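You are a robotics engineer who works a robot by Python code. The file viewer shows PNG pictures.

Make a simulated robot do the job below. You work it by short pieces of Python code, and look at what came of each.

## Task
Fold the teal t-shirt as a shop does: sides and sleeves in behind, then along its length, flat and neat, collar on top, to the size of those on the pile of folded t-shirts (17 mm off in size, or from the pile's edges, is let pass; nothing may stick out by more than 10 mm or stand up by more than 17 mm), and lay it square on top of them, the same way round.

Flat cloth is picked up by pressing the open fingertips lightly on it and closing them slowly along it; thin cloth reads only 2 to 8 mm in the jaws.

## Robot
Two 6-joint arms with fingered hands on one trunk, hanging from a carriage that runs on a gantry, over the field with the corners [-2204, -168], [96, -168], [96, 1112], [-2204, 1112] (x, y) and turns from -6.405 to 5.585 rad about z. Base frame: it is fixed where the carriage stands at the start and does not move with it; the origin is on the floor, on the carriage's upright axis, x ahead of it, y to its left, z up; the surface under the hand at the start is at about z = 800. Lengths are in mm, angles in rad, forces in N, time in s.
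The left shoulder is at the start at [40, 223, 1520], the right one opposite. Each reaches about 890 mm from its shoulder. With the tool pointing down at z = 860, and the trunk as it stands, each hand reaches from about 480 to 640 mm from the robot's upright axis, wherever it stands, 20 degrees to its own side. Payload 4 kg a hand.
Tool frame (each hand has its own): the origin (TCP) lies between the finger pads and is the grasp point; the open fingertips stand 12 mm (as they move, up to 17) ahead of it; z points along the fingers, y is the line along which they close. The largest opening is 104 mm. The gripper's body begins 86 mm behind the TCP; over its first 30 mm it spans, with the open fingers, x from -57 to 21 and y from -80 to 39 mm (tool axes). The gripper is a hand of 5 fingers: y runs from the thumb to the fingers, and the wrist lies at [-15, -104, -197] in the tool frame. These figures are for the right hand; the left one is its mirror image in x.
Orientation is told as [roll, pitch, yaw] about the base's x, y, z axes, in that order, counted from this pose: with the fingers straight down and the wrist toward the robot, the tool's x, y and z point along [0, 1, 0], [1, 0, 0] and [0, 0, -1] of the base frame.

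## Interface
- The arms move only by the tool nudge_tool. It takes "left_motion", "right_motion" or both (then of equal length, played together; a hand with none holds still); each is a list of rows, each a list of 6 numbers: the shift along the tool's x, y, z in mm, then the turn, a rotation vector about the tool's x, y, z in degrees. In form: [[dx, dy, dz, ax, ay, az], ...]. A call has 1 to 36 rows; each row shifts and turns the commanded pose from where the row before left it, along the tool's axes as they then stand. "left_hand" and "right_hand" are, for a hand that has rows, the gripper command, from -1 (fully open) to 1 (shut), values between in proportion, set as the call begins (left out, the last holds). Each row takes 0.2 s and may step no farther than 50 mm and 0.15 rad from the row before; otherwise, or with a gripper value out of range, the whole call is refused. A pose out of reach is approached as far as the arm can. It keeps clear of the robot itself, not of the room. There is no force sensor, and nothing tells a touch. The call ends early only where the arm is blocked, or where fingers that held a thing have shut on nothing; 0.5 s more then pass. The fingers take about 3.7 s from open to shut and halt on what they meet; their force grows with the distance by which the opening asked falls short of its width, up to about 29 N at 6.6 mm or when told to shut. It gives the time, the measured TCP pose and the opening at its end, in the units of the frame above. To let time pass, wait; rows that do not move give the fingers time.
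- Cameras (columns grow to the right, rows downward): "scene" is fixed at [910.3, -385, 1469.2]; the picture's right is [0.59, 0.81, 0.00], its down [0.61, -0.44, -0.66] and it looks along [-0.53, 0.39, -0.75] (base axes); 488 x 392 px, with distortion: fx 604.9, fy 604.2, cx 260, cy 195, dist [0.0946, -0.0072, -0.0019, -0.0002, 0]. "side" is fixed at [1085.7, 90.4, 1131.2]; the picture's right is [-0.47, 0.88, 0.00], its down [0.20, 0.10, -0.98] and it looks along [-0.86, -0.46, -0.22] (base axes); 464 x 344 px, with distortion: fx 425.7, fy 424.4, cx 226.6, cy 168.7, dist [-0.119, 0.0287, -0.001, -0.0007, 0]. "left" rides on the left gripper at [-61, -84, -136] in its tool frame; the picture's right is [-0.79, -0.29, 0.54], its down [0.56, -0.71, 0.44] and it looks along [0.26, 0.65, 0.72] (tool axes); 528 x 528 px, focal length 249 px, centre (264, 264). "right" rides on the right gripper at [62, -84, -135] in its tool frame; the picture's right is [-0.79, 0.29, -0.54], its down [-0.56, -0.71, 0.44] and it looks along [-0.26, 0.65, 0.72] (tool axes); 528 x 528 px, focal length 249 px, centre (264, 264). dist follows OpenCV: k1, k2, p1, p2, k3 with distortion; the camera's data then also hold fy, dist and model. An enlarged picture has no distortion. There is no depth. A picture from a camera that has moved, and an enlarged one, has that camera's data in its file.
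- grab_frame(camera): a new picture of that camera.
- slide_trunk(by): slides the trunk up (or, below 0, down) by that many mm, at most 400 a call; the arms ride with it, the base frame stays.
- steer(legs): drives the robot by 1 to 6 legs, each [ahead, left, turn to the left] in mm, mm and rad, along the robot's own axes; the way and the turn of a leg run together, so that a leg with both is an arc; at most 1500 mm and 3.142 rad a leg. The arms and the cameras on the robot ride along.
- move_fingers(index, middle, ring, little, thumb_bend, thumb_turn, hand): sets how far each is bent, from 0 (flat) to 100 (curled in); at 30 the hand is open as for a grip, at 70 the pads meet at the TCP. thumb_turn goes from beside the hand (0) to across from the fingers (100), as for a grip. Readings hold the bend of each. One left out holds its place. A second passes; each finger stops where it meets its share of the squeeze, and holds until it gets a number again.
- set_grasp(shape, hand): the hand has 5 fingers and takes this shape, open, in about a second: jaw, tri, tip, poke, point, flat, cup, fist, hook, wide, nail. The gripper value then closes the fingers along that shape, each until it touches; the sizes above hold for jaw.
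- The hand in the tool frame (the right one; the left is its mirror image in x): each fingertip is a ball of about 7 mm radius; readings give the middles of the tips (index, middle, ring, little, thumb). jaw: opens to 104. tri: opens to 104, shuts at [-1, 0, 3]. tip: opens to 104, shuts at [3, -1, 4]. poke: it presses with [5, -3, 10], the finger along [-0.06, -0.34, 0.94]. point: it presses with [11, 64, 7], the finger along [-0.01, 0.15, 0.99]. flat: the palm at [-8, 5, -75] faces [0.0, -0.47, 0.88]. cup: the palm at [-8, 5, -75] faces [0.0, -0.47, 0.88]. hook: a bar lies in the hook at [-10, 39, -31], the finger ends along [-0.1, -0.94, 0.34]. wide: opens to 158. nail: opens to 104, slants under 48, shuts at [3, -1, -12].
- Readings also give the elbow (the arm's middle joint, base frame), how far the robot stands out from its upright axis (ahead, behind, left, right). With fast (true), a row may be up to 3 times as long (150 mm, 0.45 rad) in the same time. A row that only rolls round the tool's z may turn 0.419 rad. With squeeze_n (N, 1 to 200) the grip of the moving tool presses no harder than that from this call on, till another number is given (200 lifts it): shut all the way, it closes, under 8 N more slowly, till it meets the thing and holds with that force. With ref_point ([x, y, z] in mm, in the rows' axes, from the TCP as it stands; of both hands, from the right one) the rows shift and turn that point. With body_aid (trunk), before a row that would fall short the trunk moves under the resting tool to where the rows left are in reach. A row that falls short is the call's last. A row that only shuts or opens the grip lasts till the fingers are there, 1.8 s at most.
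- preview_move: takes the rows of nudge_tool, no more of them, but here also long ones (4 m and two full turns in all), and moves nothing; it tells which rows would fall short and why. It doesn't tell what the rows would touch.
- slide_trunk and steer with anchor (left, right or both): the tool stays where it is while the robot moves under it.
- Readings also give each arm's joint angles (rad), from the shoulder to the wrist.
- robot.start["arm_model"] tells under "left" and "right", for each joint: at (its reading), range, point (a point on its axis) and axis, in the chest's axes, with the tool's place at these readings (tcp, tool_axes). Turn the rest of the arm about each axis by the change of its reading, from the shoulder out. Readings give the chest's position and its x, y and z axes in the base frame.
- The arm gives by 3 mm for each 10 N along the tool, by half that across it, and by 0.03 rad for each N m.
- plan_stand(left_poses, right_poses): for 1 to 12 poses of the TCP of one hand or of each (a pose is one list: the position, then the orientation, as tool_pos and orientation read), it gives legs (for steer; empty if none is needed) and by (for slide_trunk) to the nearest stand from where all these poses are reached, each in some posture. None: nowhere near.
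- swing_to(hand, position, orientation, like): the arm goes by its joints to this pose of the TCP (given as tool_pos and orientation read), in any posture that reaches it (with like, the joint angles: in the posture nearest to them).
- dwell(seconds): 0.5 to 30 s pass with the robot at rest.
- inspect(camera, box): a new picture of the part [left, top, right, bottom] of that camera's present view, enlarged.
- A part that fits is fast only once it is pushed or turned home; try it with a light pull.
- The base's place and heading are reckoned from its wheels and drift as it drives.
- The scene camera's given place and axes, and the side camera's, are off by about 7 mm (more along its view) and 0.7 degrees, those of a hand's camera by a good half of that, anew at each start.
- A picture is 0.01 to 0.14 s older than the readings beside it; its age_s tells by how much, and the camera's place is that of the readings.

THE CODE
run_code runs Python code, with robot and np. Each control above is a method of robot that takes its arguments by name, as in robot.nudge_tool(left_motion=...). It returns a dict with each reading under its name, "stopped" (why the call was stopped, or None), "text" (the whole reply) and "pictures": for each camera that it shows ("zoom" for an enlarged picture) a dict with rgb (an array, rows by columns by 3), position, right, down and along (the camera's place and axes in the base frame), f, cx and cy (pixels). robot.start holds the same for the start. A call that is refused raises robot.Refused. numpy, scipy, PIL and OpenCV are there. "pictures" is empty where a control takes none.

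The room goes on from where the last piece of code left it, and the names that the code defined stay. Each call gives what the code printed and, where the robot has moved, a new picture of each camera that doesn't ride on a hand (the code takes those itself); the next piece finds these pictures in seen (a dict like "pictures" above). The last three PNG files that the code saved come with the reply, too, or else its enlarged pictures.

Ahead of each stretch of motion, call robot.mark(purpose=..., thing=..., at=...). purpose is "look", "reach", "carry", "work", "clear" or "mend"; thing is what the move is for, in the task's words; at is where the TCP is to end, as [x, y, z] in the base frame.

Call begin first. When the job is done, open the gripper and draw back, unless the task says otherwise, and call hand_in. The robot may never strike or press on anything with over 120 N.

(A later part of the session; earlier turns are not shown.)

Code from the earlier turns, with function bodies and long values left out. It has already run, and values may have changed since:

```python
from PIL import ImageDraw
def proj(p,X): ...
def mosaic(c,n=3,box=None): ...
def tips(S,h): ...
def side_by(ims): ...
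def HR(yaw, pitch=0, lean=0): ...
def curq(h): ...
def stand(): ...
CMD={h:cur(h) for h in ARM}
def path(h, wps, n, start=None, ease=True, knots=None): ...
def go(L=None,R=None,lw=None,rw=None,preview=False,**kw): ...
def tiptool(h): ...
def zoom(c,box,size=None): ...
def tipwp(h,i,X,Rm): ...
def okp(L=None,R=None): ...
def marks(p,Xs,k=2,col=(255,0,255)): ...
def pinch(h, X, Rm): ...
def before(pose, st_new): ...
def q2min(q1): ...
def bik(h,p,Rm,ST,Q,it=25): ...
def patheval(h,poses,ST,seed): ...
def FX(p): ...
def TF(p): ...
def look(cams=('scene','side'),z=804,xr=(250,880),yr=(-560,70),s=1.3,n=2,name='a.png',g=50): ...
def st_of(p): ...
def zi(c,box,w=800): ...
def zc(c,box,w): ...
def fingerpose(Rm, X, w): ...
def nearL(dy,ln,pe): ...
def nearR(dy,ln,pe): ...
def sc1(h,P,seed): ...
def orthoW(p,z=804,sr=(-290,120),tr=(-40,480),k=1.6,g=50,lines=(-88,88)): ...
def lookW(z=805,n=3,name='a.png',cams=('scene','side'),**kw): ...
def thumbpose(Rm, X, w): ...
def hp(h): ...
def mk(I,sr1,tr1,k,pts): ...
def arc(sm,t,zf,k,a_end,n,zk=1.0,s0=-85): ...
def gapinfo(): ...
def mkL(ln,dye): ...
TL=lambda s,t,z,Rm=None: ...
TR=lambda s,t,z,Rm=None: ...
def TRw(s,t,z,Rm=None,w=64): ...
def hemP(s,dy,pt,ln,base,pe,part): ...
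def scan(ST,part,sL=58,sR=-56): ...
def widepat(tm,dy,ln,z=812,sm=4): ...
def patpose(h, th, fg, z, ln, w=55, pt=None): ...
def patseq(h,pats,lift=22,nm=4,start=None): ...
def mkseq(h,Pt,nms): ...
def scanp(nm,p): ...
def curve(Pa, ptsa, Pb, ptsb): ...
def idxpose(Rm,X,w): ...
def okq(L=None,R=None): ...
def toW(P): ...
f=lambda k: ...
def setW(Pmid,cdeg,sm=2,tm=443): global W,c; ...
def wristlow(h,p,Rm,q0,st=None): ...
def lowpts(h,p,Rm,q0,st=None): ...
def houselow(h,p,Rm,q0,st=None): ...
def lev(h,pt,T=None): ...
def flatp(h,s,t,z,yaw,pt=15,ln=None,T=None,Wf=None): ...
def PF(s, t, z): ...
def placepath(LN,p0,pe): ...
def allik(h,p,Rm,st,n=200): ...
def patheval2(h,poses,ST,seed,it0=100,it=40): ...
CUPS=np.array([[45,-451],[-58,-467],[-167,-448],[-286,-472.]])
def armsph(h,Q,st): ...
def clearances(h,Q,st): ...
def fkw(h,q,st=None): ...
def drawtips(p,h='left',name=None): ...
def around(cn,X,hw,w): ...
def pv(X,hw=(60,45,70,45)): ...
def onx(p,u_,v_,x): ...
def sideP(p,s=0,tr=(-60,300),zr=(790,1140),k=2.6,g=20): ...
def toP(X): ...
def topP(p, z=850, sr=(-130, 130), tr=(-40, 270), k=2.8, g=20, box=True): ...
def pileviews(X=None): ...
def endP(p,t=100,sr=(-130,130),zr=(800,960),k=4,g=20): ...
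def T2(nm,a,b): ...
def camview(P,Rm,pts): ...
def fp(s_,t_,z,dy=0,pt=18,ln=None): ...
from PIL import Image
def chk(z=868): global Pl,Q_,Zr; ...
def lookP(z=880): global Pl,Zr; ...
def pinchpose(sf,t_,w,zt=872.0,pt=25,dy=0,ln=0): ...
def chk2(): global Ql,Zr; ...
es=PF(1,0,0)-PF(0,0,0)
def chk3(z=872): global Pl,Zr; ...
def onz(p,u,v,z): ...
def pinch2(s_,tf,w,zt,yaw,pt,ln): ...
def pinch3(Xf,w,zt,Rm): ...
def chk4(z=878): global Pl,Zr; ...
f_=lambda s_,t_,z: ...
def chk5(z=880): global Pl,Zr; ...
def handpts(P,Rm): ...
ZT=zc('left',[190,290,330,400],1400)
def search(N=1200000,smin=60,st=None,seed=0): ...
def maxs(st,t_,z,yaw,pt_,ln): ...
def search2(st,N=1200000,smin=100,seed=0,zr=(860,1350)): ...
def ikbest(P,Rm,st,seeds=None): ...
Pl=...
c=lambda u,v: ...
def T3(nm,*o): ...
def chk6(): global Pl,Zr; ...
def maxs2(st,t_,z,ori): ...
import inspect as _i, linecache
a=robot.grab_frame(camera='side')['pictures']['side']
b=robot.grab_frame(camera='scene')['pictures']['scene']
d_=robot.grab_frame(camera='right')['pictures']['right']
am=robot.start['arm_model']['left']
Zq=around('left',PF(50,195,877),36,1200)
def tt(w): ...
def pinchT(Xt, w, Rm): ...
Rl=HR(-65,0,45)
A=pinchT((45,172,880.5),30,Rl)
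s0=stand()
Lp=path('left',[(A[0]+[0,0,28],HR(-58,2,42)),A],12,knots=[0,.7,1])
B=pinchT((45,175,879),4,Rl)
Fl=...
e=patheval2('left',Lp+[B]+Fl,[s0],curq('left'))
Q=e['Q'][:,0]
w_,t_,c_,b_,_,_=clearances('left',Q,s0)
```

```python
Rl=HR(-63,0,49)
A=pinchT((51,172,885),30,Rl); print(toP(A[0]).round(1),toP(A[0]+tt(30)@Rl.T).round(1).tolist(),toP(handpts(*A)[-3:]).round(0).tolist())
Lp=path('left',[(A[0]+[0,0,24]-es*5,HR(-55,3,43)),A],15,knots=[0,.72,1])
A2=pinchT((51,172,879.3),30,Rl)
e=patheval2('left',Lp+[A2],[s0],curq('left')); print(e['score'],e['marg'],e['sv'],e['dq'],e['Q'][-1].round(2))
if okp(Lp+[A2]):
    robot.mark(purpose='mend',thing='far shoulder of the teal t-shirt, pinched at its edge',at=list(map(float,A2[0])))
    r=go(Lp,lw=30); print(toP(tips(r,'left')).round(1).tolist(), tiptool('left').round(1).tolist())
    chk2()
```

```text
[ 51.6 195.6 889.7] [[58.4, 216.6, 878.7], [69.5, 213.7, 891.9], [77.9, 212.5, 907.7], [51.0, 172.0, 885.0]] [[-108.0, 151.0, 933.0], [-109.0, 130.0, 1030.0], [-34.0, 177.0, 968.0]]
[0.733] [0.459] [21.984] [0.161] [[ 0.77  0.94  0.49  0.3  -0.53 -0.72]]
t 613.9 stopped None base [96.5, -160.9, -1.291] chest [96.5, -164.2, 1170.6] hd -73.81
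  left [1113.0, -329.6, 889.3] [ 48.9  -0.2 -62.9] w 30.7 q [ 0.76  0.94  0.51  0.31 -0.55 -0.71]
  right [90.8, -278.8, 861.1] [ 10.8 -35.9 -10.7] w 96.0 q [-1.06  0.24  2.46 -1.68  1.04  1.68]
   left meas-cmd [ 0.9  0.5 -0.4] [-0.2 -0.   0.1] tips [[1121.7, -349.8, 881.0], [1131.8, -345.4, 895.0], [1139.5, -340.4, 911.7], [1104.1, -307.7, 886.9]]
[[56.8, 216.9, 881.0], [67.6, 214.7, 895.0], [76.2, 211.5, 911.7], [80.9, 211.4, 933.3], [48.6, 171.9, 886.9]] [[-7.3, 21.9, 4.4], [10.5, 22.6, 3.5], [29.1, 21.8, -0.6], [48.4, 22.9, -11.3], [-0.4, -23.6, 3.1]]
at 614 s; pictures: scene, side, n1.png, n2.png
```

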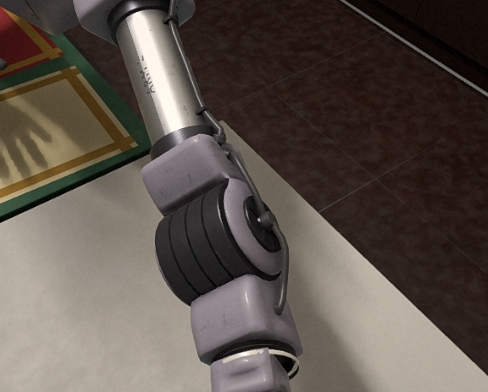

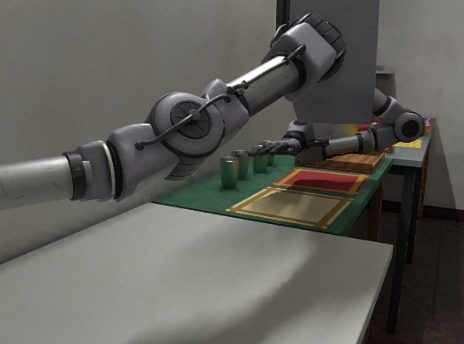

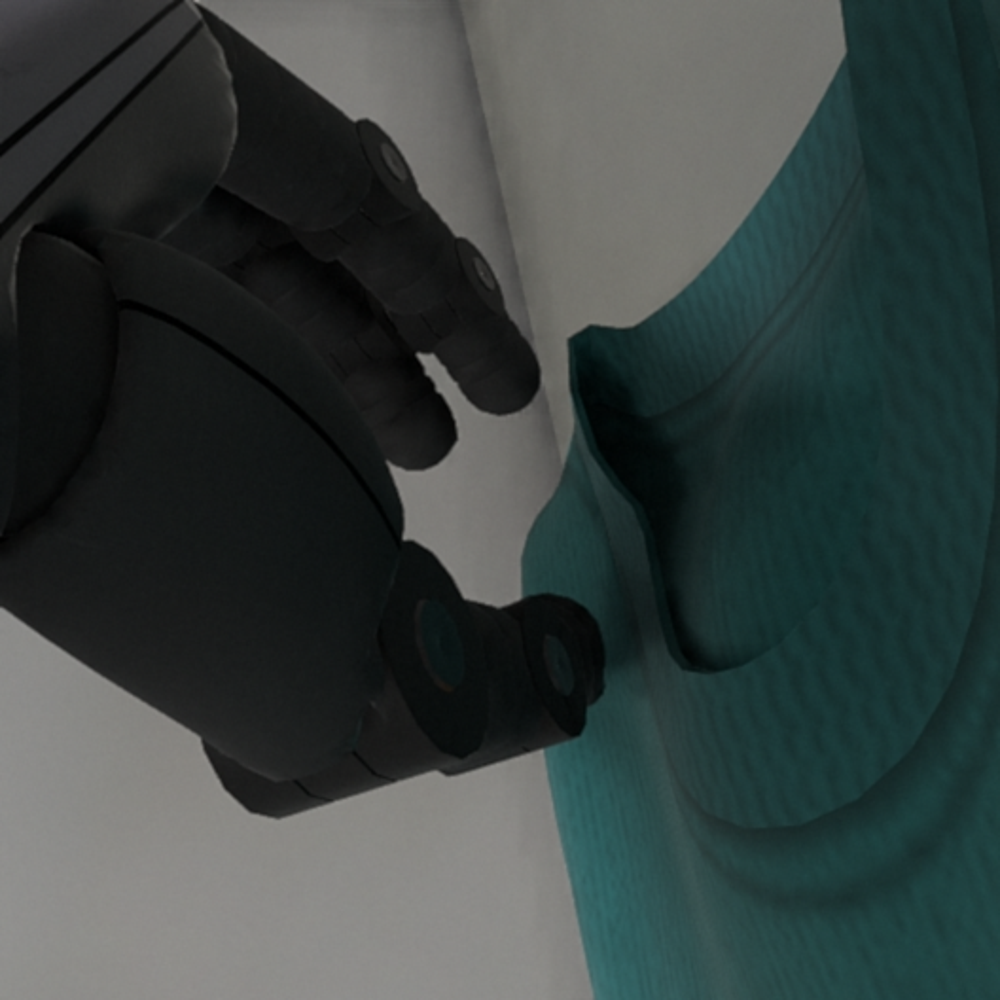

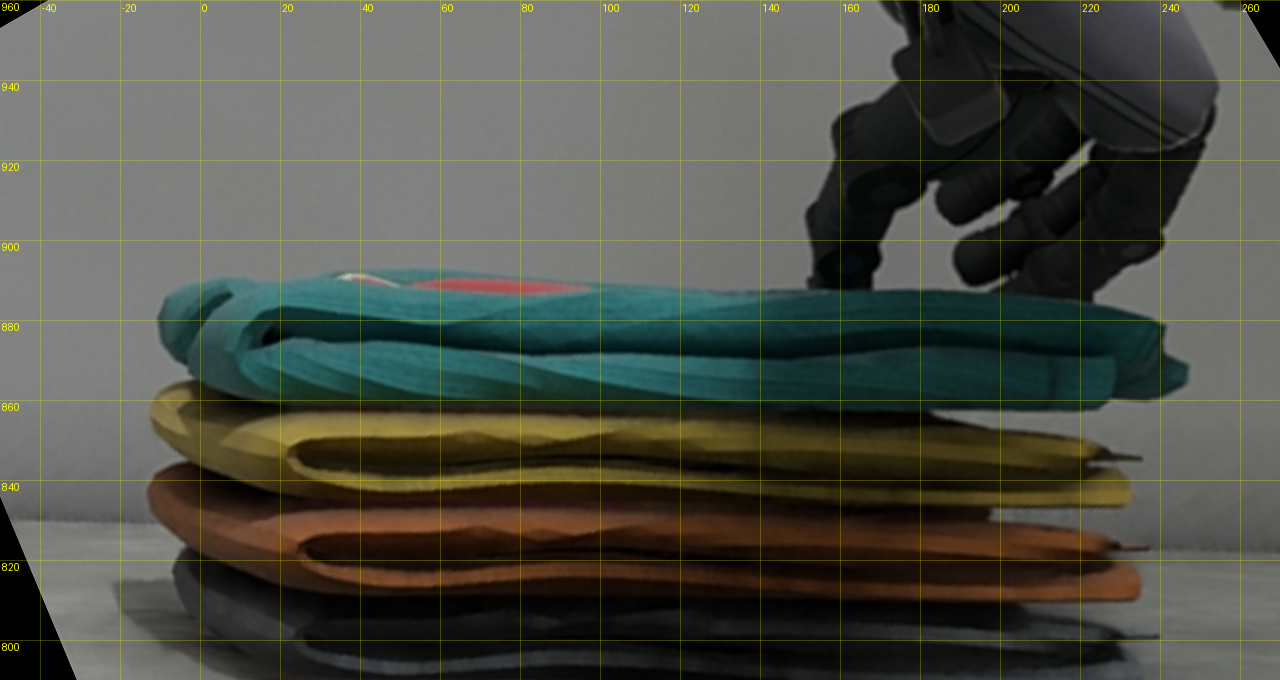

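```python
T3('tip',(Zq,942,398),(Ql,571,340)); T3('tip2',(Zq,1007,440),(Ql,592,325)); T3('corner',(Zq,322,341),(Ql,535,520)); T3('band kink',(Zq,835,522),(Ql,590,452))
print(toP(Ql['position']).round(0))
Q2=around('left',PF(50,200,875),36,1200); I=Image.fromarray(Q2['rgb']); d=ImageDraw.Draw(I)
for X,c_ in (((55,204,864.3),'red'),((55,204,870),'yellow'),((55,204,876),'white'),((55,190,864.3),'red'),((55,216,864.3),'red'),((56.8,216.9,881),'magenta')):
    u,v=proj(Q2,PF(*X)); d.ellipse([u-4,v-4,u+4,v+4],outline=c_); d.text((u+6,v),str(X),fill=c_)
I.save('n1.png')
```

```text
tip [ 46.3 217.  873.2] [0.7 0.7]
tip2 [ 43.7 217.9 870.1] [0.7 0.7]
corner [ 82.1 197.5 876.3] [2.4 2.4]
band kink [ 47.8 203.6 873.6] [3.9 3.9]
[-109.  151.  938.]
at 614 s; pictures: n1.png
```

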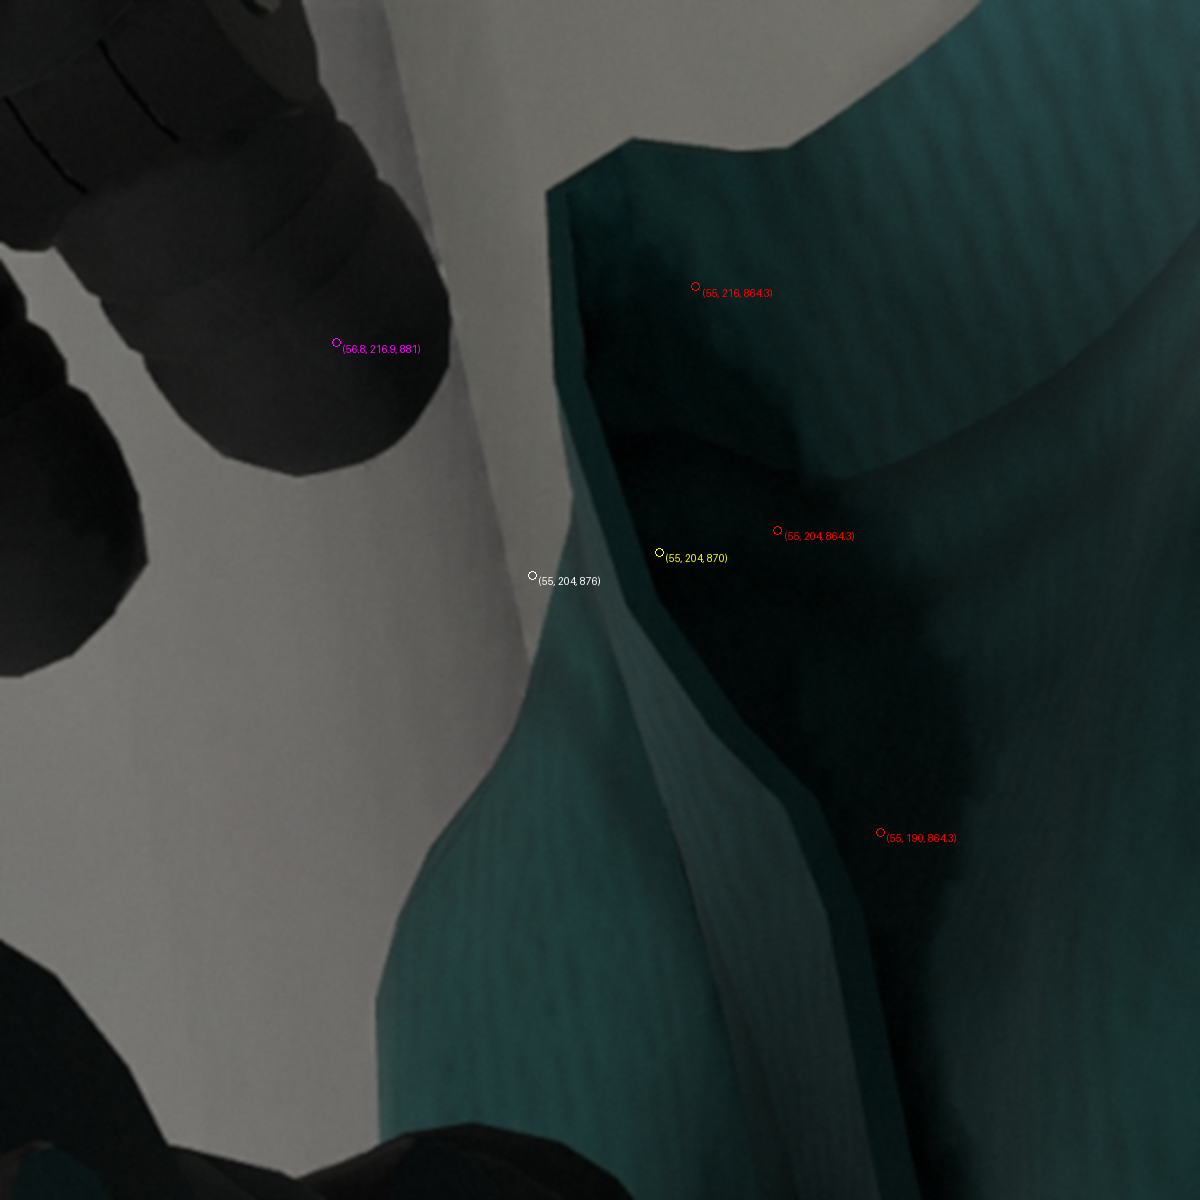

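```python
def tt(w):
    f=w/104
    return np.array([[-(6+5*f),w/2+7,4.3],[10.3,w/2+7.5,3.7],[27+5*f,w/2+7,-0.5],[-0.3,-(w/2+8.3),3.1]])
Rl=HR(-63,0,49)
A2=pinchT((51.5,171.5,879),30.5,Rl)
Ld=path('left',[A2],4)+[A2]
Lc=[pinchT(X,w,Rl) for X,w in (((51.5,171.5,878.8),26),((51.5,172,878.7),20.5),((51.5,172.5,878.7),15),((51.5,173,879),10),((51.5,173.5,879.4),6))]; Lc+=[Lc[-1]]*4
print(toP(A2[0]+tt(30.5)@Rl.T).round(1).tolist(),toP(Lc[-1][0]+tt(6)@Rl.T).round(1).tolist())
if okp(Ld+Lc):
    r=go(Ld); print(toP(tips(r,'left')).round(1).tolist())
    Q1=around('left',PF(50,195,878),50,900)
    if abs(tips(r,'left')[0][2]-873)<2.0:
        r=go(Lc,lw=0); gapinfo(); print(toP(tips(r,'left')).round(1).tolist())
    Q2=around('left',PF(50,195,878),50,900)
    side_by([Image.fromarray(Q1['rgb']),Image.fromarray(Q2['rgb'])]).save('n1.png')
```

```text
[[59.5, 216.8, 872.8], [70.4, 214.4, 886.6], [78.7, 211.7, 903.1], [51.5, 171.5, 879.0]] [[54.0, 194.9, 874.1], [64.2, 192.7, 887.0], [71.8, 190.2, 902.6], [51.5, 173.5, 879.4]]
t 615.1 stopped None base [96.5, -160.9, -1.291] chest [96.5, -164.2, 1170.6] hd -73.81
  left [1116.1, -328.0, 881.2] [ 48.9  -0.2 -62.9] w 30.7 q [ 0.86  0.92  0.38  0.3  -0.48 -0.79]
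  right [90.9, -278.9, 861.1] [ 10.8 -36.  -10.7] w 96.0 q [-1.06  0.24  2.46 -1.68  1.04  1.68]
   left meas-cmd [ 0.5  0.5 -0.1] [-0.2 -0.   0.1] tips [[1124.8, -348.2, 872.9], [1134.9, -343.8, 886.9], [1142.6, -338.8, 903.6], [1107.2, -306.1, 878.8]]
[[60.1, 216.0, 872.9], [71.0, 213.8, 886.9], [79.6, 210.6, 903.6], [84.3, 210.5, 925.2], [52.0, 171.0, 878.8]]
t 617.4 stopped None base [96.5, -160.9, -1.291] chest [96.4, -164.1, 1170.6] hd -73.81
  left [1110.8, -319.2, 881.4] [ 48.9  -0.2 -62.8] w 0.0 q [ 0.67  0.96  0.58  0.35 -0.55 -0.66]
  right [90.7, -278.7, 861.1] [ 10.8 -35.9 -10.7] w 96.0 q [-1.06  0.24  2.46 -1.68  1.04  1.68]
   left meas-cmd [ 0.3  0.4 -0.3] [-0.3  0.   0.2] tips [[1112.7, -324.0, 872.7], [1117.9, -313.9, 886.4], [1126.8, -310.4, 900.4], [1112.1, -312.2, 879.5]]
left thumb-index 13.6 thumb-middle 9.1 0.0
right thumb-index 50.6 thumb-middle 74.8 96.0
[[53.5, 189.8, 872.7], [60.7, 180.9, 886.4], [70.2, 179.5, 900.4], [71.9, 180.4, 920.9], [55.5, 178.1, 879.5]]
at 618 s; pictures: scene, side, n1.png
```

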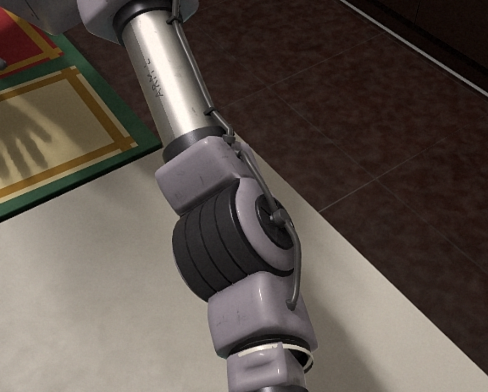

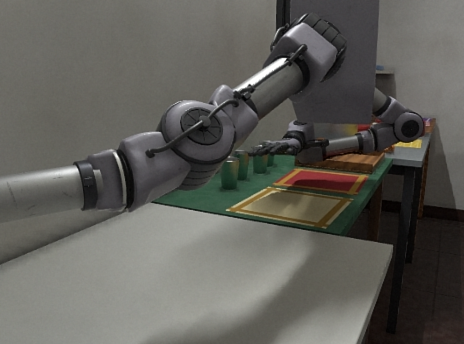

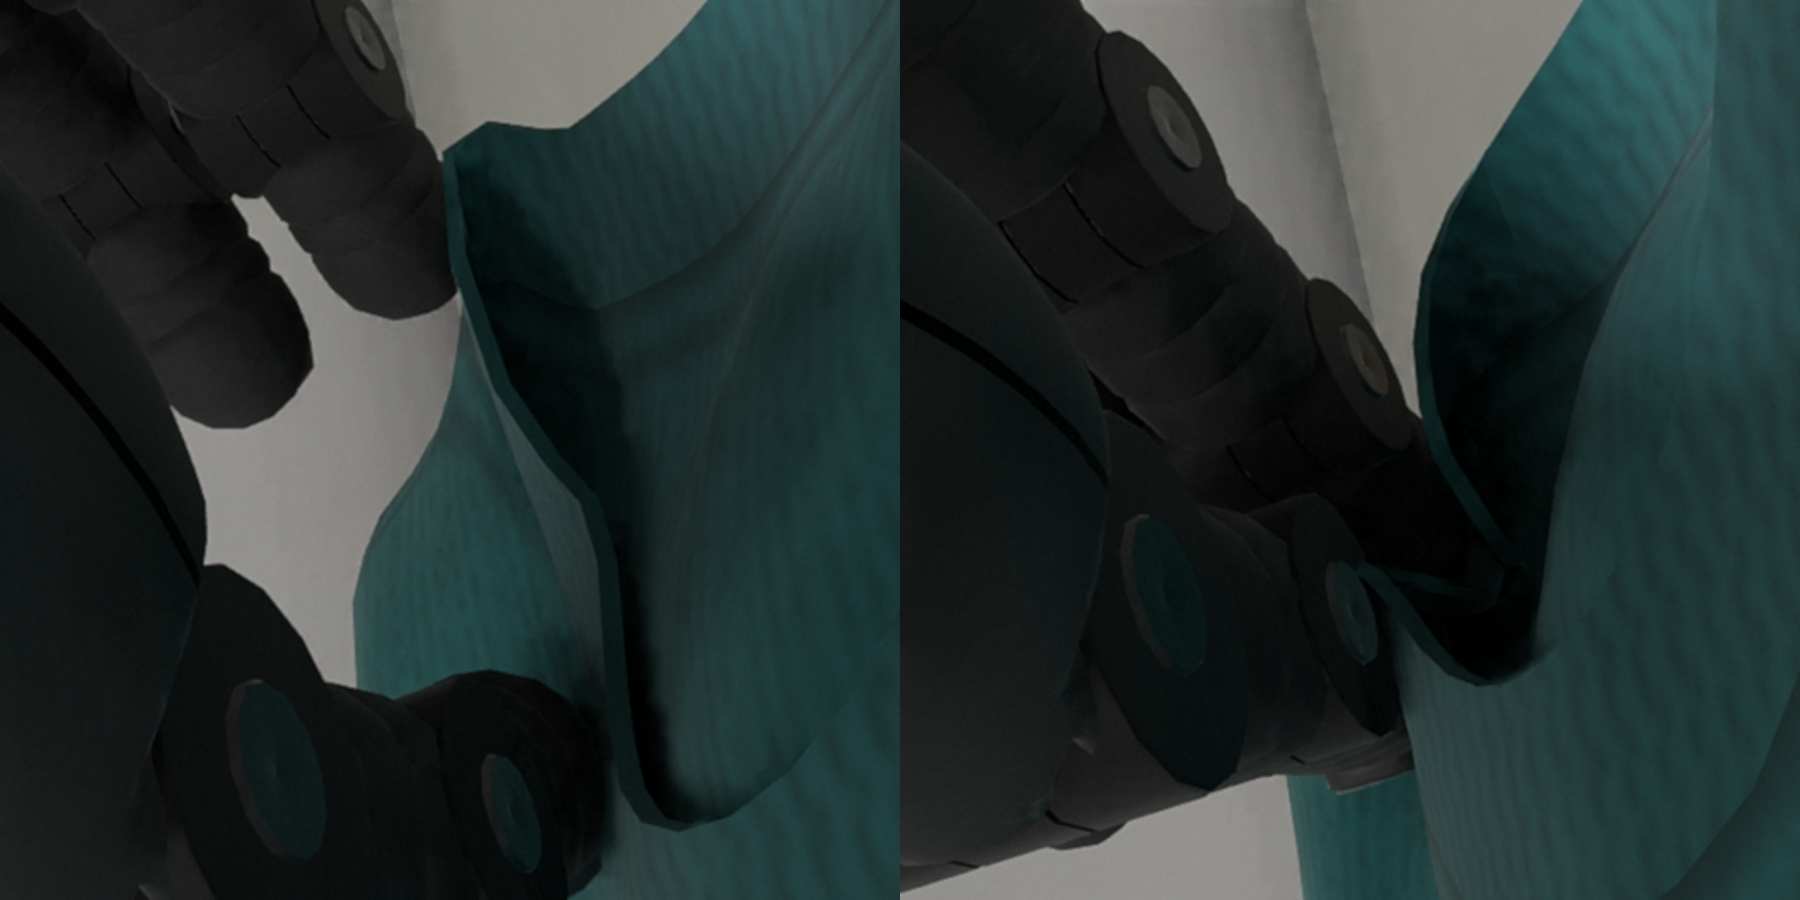

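```python
P0,Rp=CMD['left']; print(toP(P0).round(1))
L=path('left',[(PF(50,183,893),HR(-63,0,49)),(PF(42,179,914),HR(-59,1,47))],8)
if okp(L):
    robot.mark(purpose='mend',thing='far shoulder of the teal t-shirt, turned back to reach the side panel',at=list(map(float,PF(-74,88,912))))
    r=go(L); gapinfo(); chk2()
```

```text
[ 52.3 185.  881.7]
t 619.5 stopped None base [96.5, -160.9, -1.291] chest [96.4, -163.8, 1170.6] hd -73.81
  left [1099.1, -314.5, 913.7] [ 47.   -1.  -59.1] w 0.0 q [ 0.52  1.03  0.8   0.34 -0.71 -0.44]
  right [90.7, -278.4, 861.1] [ 10.9 -35.9 -10.7] w 96.0 q [-1.06  0.24  2.46 -1.68  1.04  1.68]
   left meas-cmd [-0.1  1.4 -0.3] [-0.  -0.  -0.1] tips [[1101.1, -319.4, 905.1], [1107.5, -308.4, 918.1], [1114.9, -304.2, 932.0], [1099.8, -308.5, 911.7]]
left thumb-index 12.8 thumb-middle 10.0 0.0
right thumb-index 50.6 thumb-middle 74.8 96.0
at 620 s; pictures: scene, side, n1.png, n2.png
```

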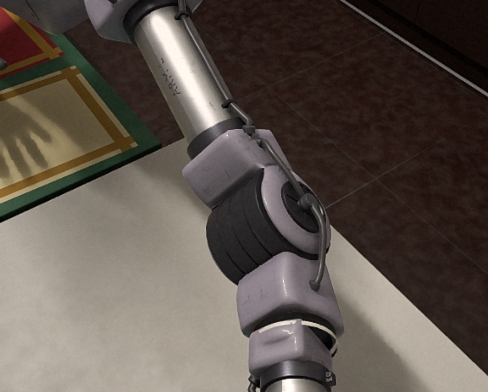

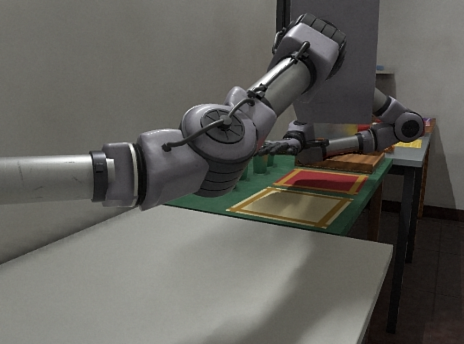

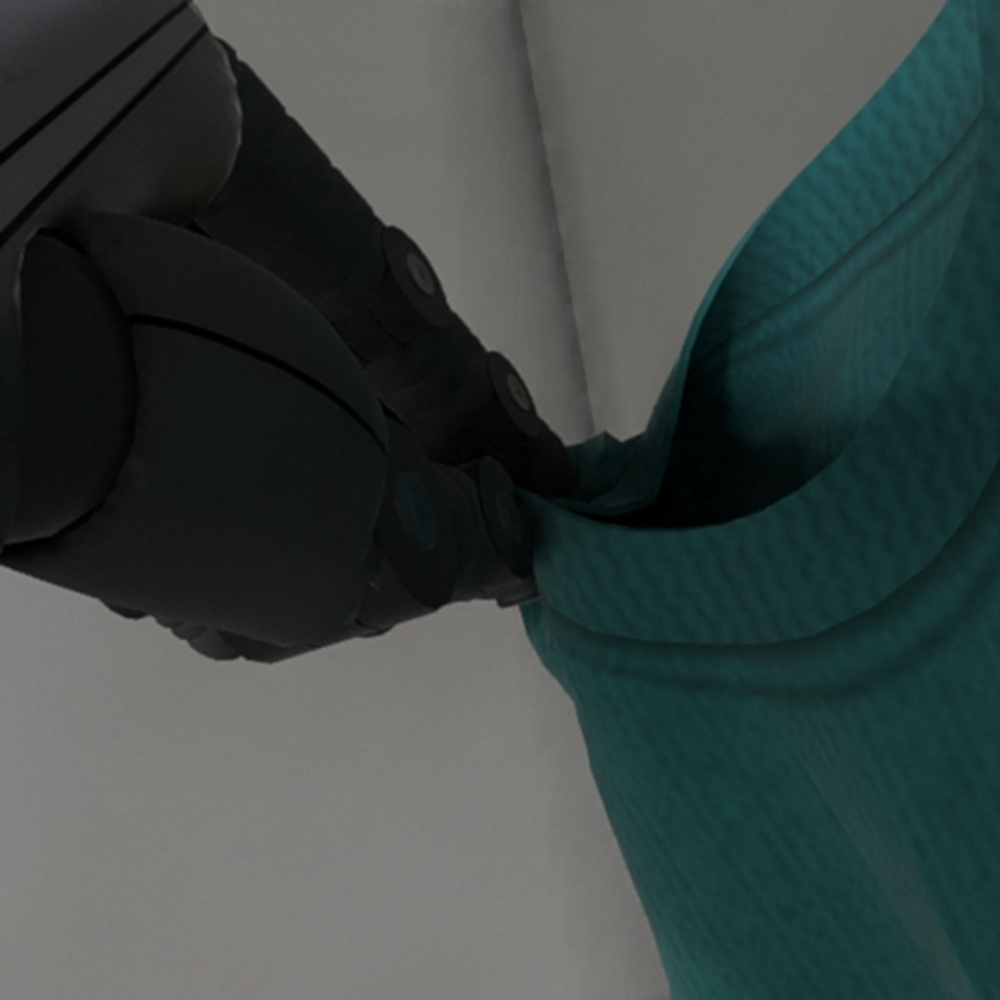

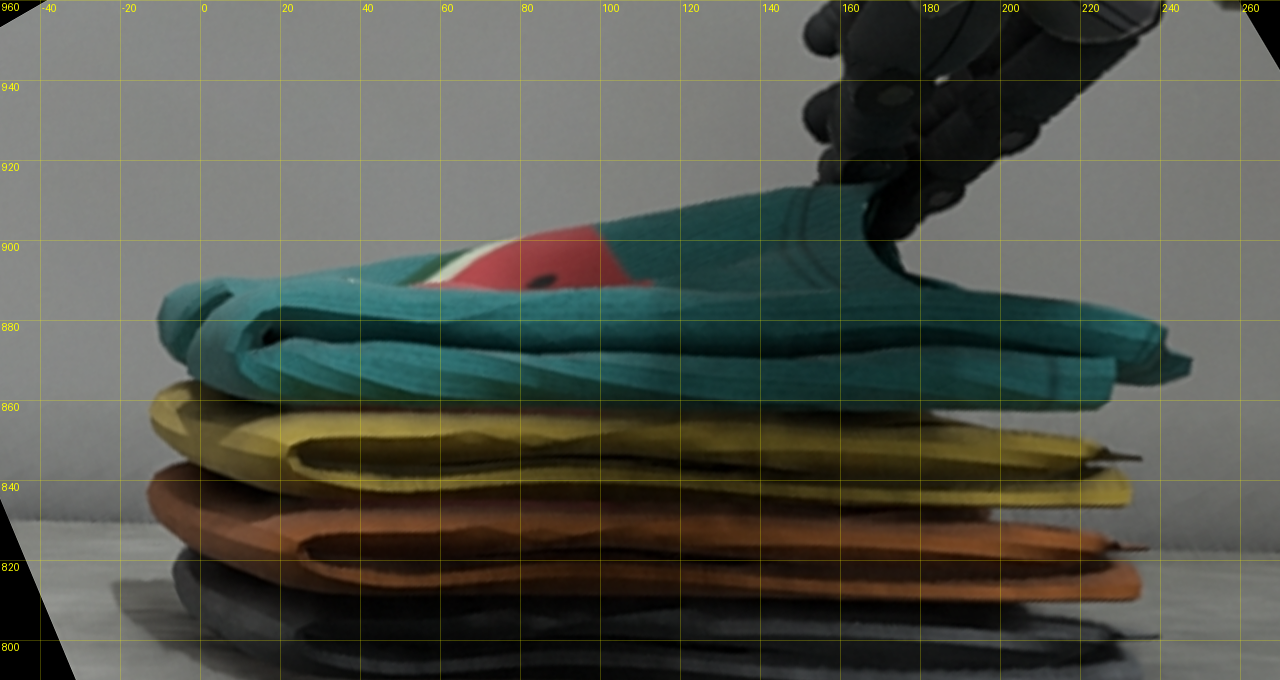

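```python
WP=[(PF(27,165,941),HR(-50,3,44)),(PF(3,146,957),HR(-35,6,41)),(PF(-20,126,960),HR(-19,8,39))]
WP2=[(PF(-48,103,950),HR(-5,10,35)),(PF(-68,86,930),HR(6,13,30)),(PF(-76,80,912),HR(10,14,28))]
L=path('left',WP,16); L2=path('left',WP2,14,start=L[-1])
e=patheval2('left',L+L2,[stand()],curq('left')); print(e['score'],e['marg'],e['sv'],e['dq'],e['Q'][-1].round(2))
if okp(L+L2):
    r=go(L); gapinfo(); chk6()
```

```text
[1.238] [0.323] [37.142] [0.079] [[ 0.17  1.07  1.29  0.04 -1.68  1.03]]
t 623.3 stopped None base [96.5, -160.9, -1.291] chest [96.4, -164.2, 1170.6] hd -73.81
  left [1027.3, -276.6, 959.9] [ 39.   -8.  -18.9] w 0.0 q [ 0.4   1.06  1.12  0.   -1.35  0.41]
  right [90.7, -279.0, 861.1] [ 10.8 -35.9 -10.7] w 96.0 q [-1.06  0.24  2.46 -1.68  1.04  1.68]
   left meas-cmd [-0.   0.8 -0.1] [ 0.  -0.   0.1] tips [[1031.4, -279.8, 953.5], [1029.7, -266.0, 962.7], [1031.8, -255.7, 975.2], [1025.1, -271.8, 958.9]]
left thumb-index 11.6 thumb-middle 8.3 0.0
right thumb-index 50.6 thumb-middle 74.8 96.0
at 623 s; pictures: scene, side, n1.png, n2.png
```

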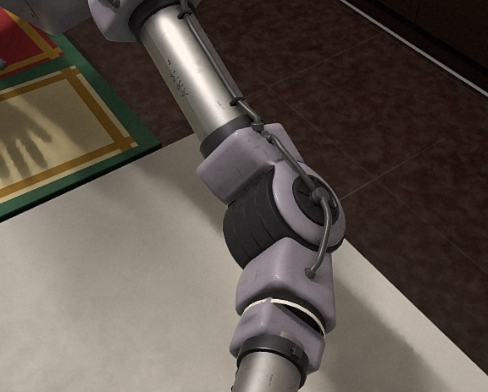

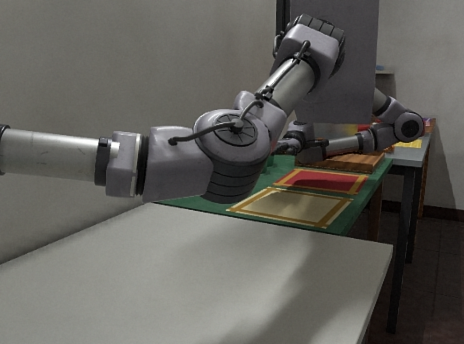

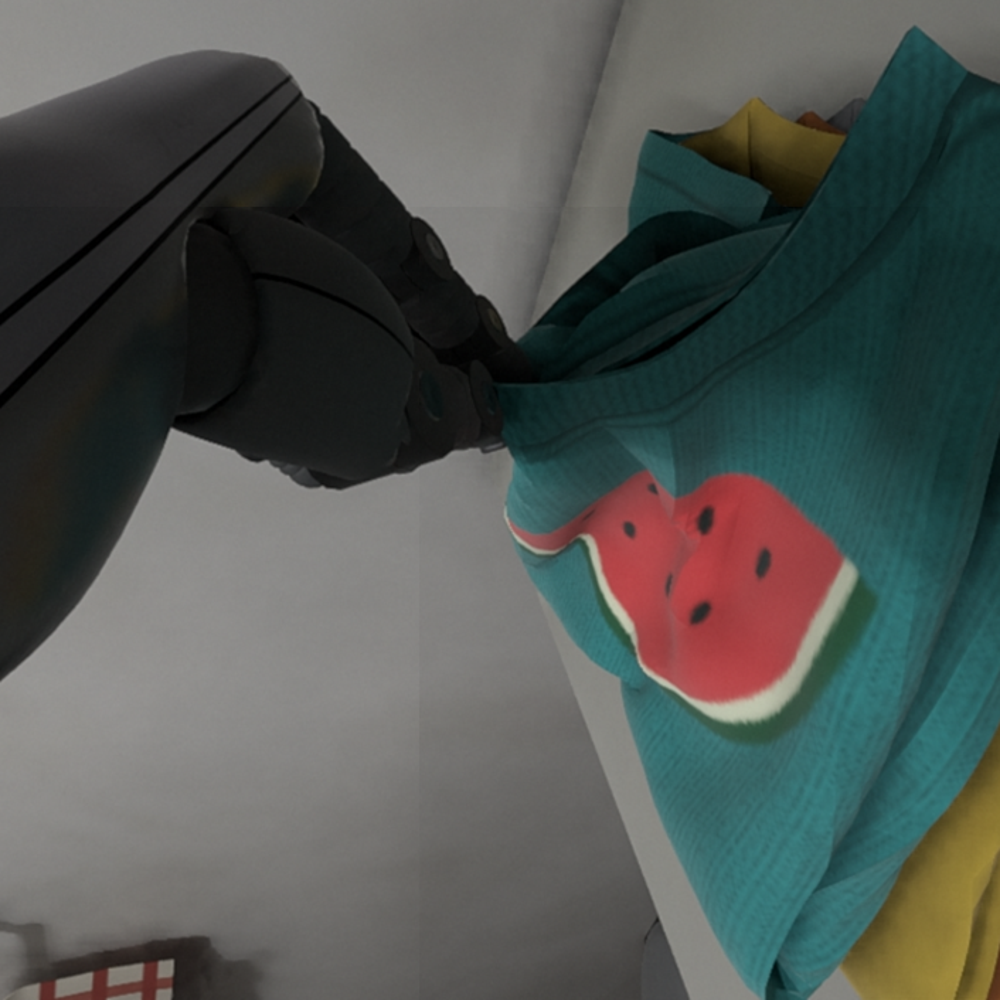

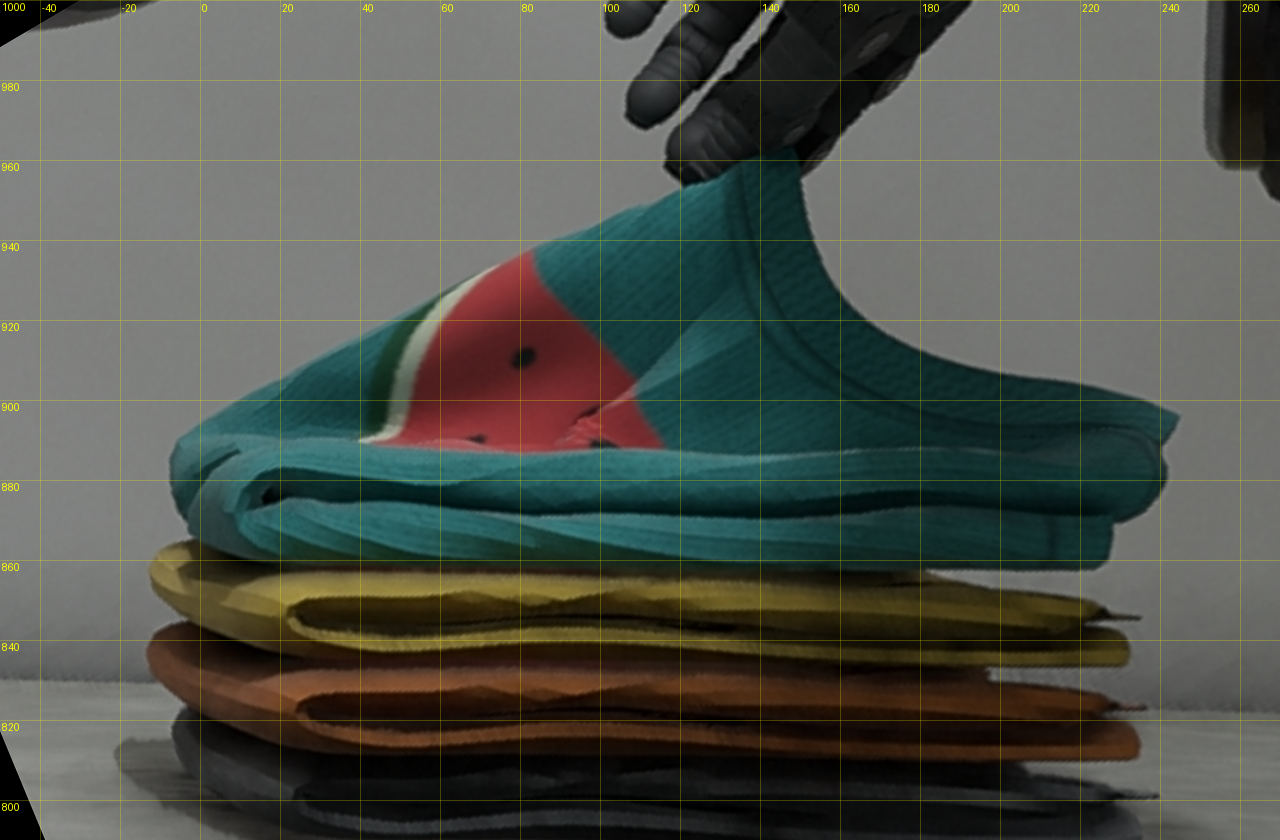

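```python
L2=path('left',[(PF(-48,103,952),HR(-5,10,35)),(PF(-70,85,936),HR(6,13,30)),(PF(-82,76,918),HR(10,14,28))],12)
if okp(L2):
    r=go(L2); gapinfo(); chk6()
```

```text
t 626.2 stopped None base [96.5, -160.9, -1.291] chest [96.5, -164.1, 1170.6] hd -73.81
  left [956.2, -240.6, 917.8] [ 28.  -13.7  10.1] w 0.0 q [ 0.11  1.12  1.36  0.12 -1.72  1.07]
  right [90.8, -278.7, 861.1] [ 10.8 -35.9 -10.7] w 96.0 q [-1.06  0.24  2.46 -1.68  1.04  1.68]
   left meas-cmd [ 0.1  1.1 -0.2] [-0.   0.3  0.1] tips [[962.1, -242.7, 912.3], [953.3, -229.7, 918.5], [949.0, -217.7, 928.6], [952.3, -237.5, 915.8]]
left thumb-index 11.6 thumb-middle 8.3 0.0
right thumb-index 50.6 thumb-middle 74.8 96.0
at 626 s; pictures: scene, side, n1.png, n2.png
```

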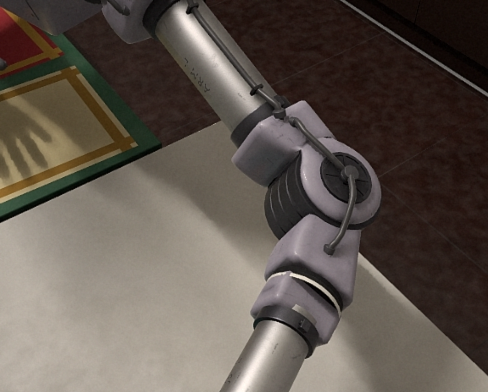

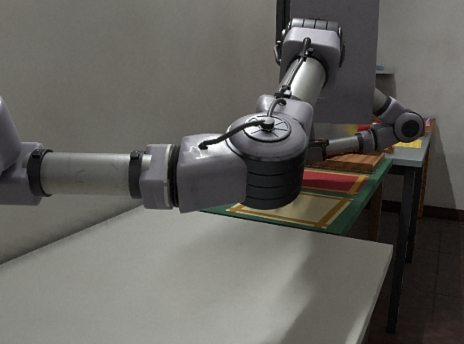

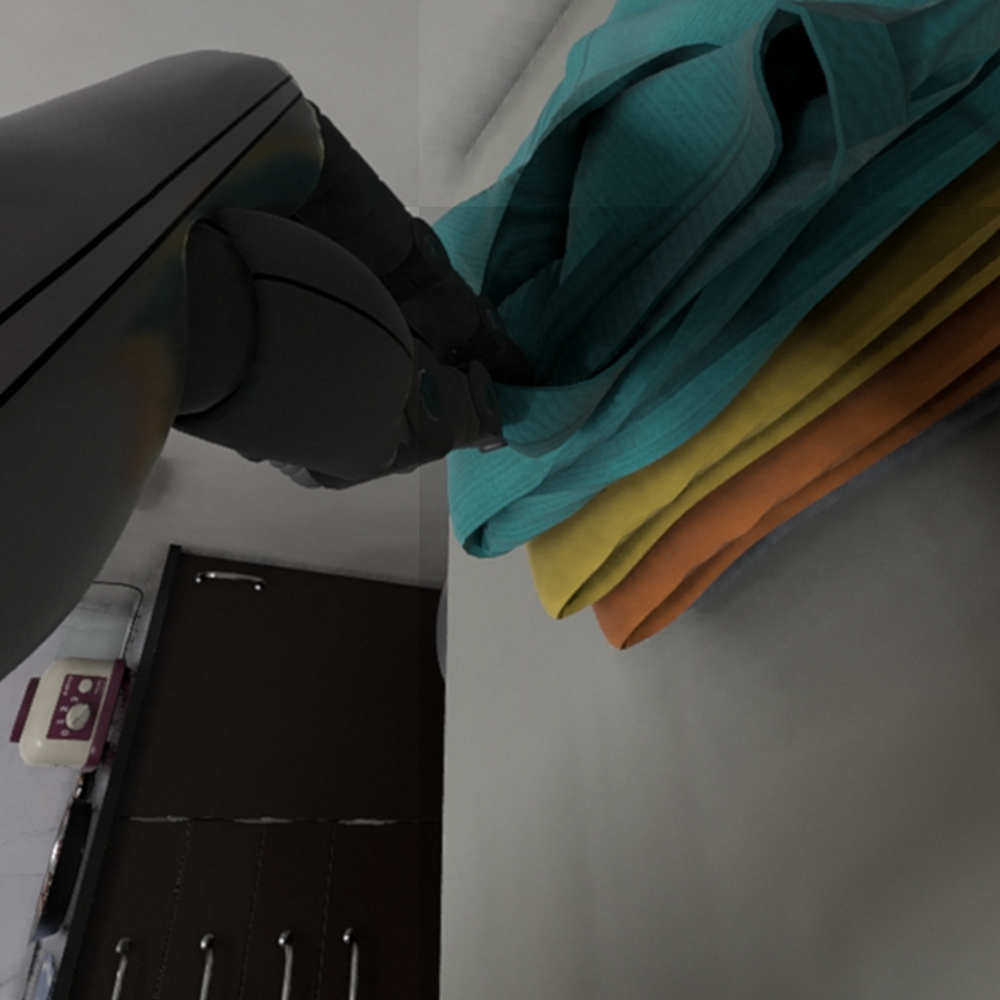

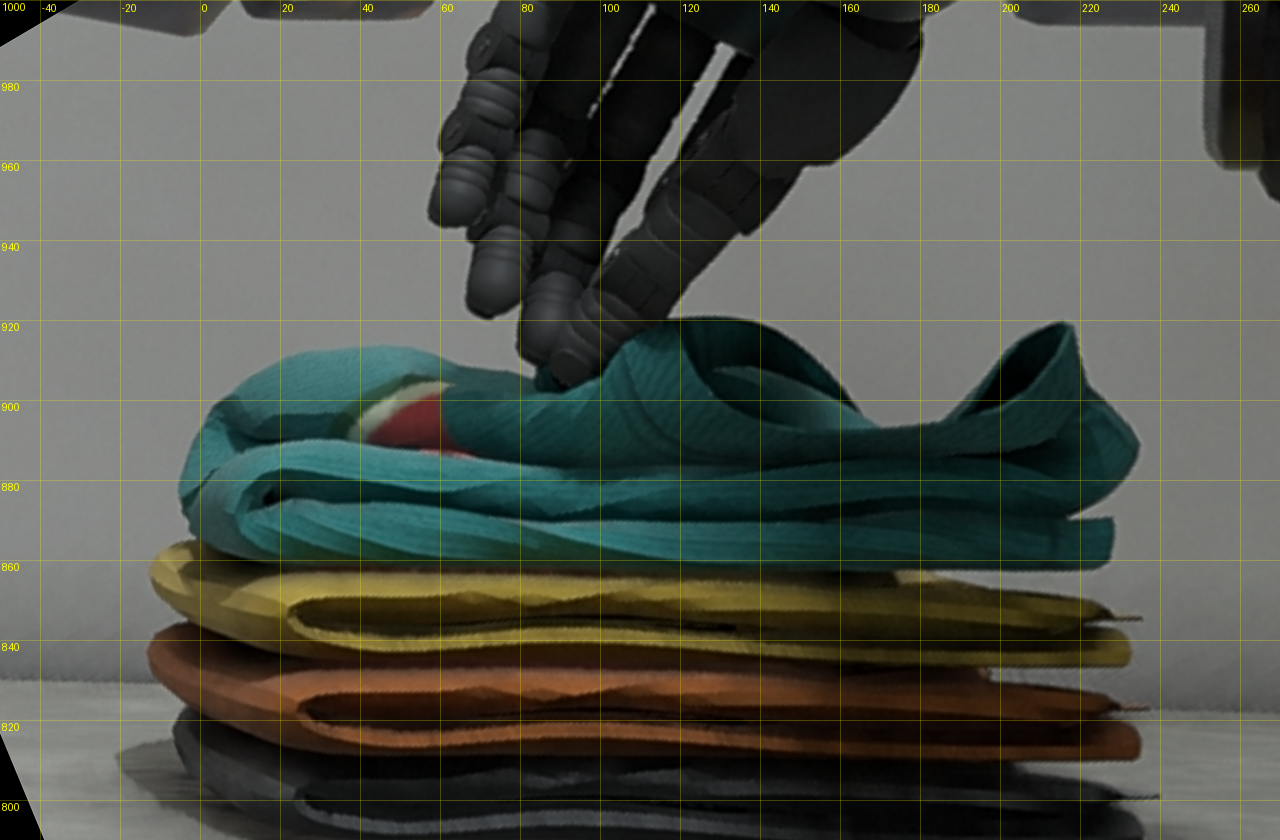

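```python
Image.fromarray(Pl['rgb'][0:800,350:1056]).resize((1059,1200),Image.BICUBIC).save('n1.png')
print(toP(Pl['position']).round(0))
topP(Pl,z=885,sr=(-130,150),tr=(-40,270),k=3.2).save('n2.png')
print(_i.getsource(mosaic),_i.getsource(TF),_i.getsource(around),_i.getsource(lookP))
```

```text
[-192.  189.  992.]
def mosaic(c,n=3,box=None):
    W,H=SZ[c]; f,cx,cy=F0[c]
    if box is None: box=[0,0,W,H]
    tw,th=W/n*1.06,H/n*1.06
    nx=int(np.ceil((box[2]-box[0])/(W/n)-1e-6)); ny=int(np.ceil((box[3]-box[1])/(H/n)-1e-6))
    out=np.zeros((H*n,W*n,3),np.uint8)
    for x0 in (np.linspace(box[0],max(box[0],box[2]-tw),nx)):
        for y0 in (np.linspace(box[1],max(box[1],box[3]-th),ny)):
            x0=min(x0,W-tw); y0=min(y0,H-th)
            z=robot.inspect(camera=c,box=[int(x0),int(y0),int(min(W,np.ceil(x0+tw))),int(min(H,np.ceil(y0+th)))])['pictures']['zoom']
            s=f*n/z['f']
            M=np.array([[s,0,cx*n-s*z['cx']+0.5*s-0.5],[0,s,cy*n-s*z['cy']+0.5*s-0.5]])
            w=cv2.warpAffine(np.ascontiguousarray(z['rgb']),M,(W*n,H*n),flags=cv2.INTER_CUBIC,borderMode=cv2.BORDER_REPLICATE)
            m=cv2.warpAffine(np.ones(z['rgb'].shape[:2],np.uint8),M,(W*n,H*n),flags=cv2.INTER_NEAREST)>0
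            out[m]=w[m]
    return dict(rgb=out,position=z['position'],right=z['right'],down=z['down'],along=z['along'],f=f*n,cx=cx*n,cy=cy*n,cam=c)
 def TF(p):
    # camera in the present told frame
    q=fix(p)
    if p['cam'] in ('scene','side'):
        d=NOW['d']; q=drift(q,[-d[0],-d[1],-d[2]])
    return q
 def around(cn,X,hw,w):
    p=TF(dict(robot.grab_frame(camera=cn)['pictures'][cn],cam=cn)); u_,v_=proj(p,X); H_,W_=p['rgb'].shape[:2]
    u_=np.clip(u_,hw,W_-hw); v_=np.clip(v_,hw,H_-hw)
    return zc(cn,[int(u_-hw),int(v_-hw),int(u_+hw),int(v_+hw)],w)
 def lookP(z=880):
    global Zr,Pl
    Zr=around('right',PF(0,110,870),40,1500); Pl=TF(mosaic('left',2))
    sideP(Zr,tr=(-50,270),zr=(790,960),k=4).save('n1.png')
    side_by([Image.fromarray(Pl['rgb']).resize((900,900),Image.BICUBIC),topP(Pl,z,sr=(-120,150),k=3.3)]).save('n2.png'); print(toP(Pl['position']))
at 626 s; pictures: n1.png, n2.png
```

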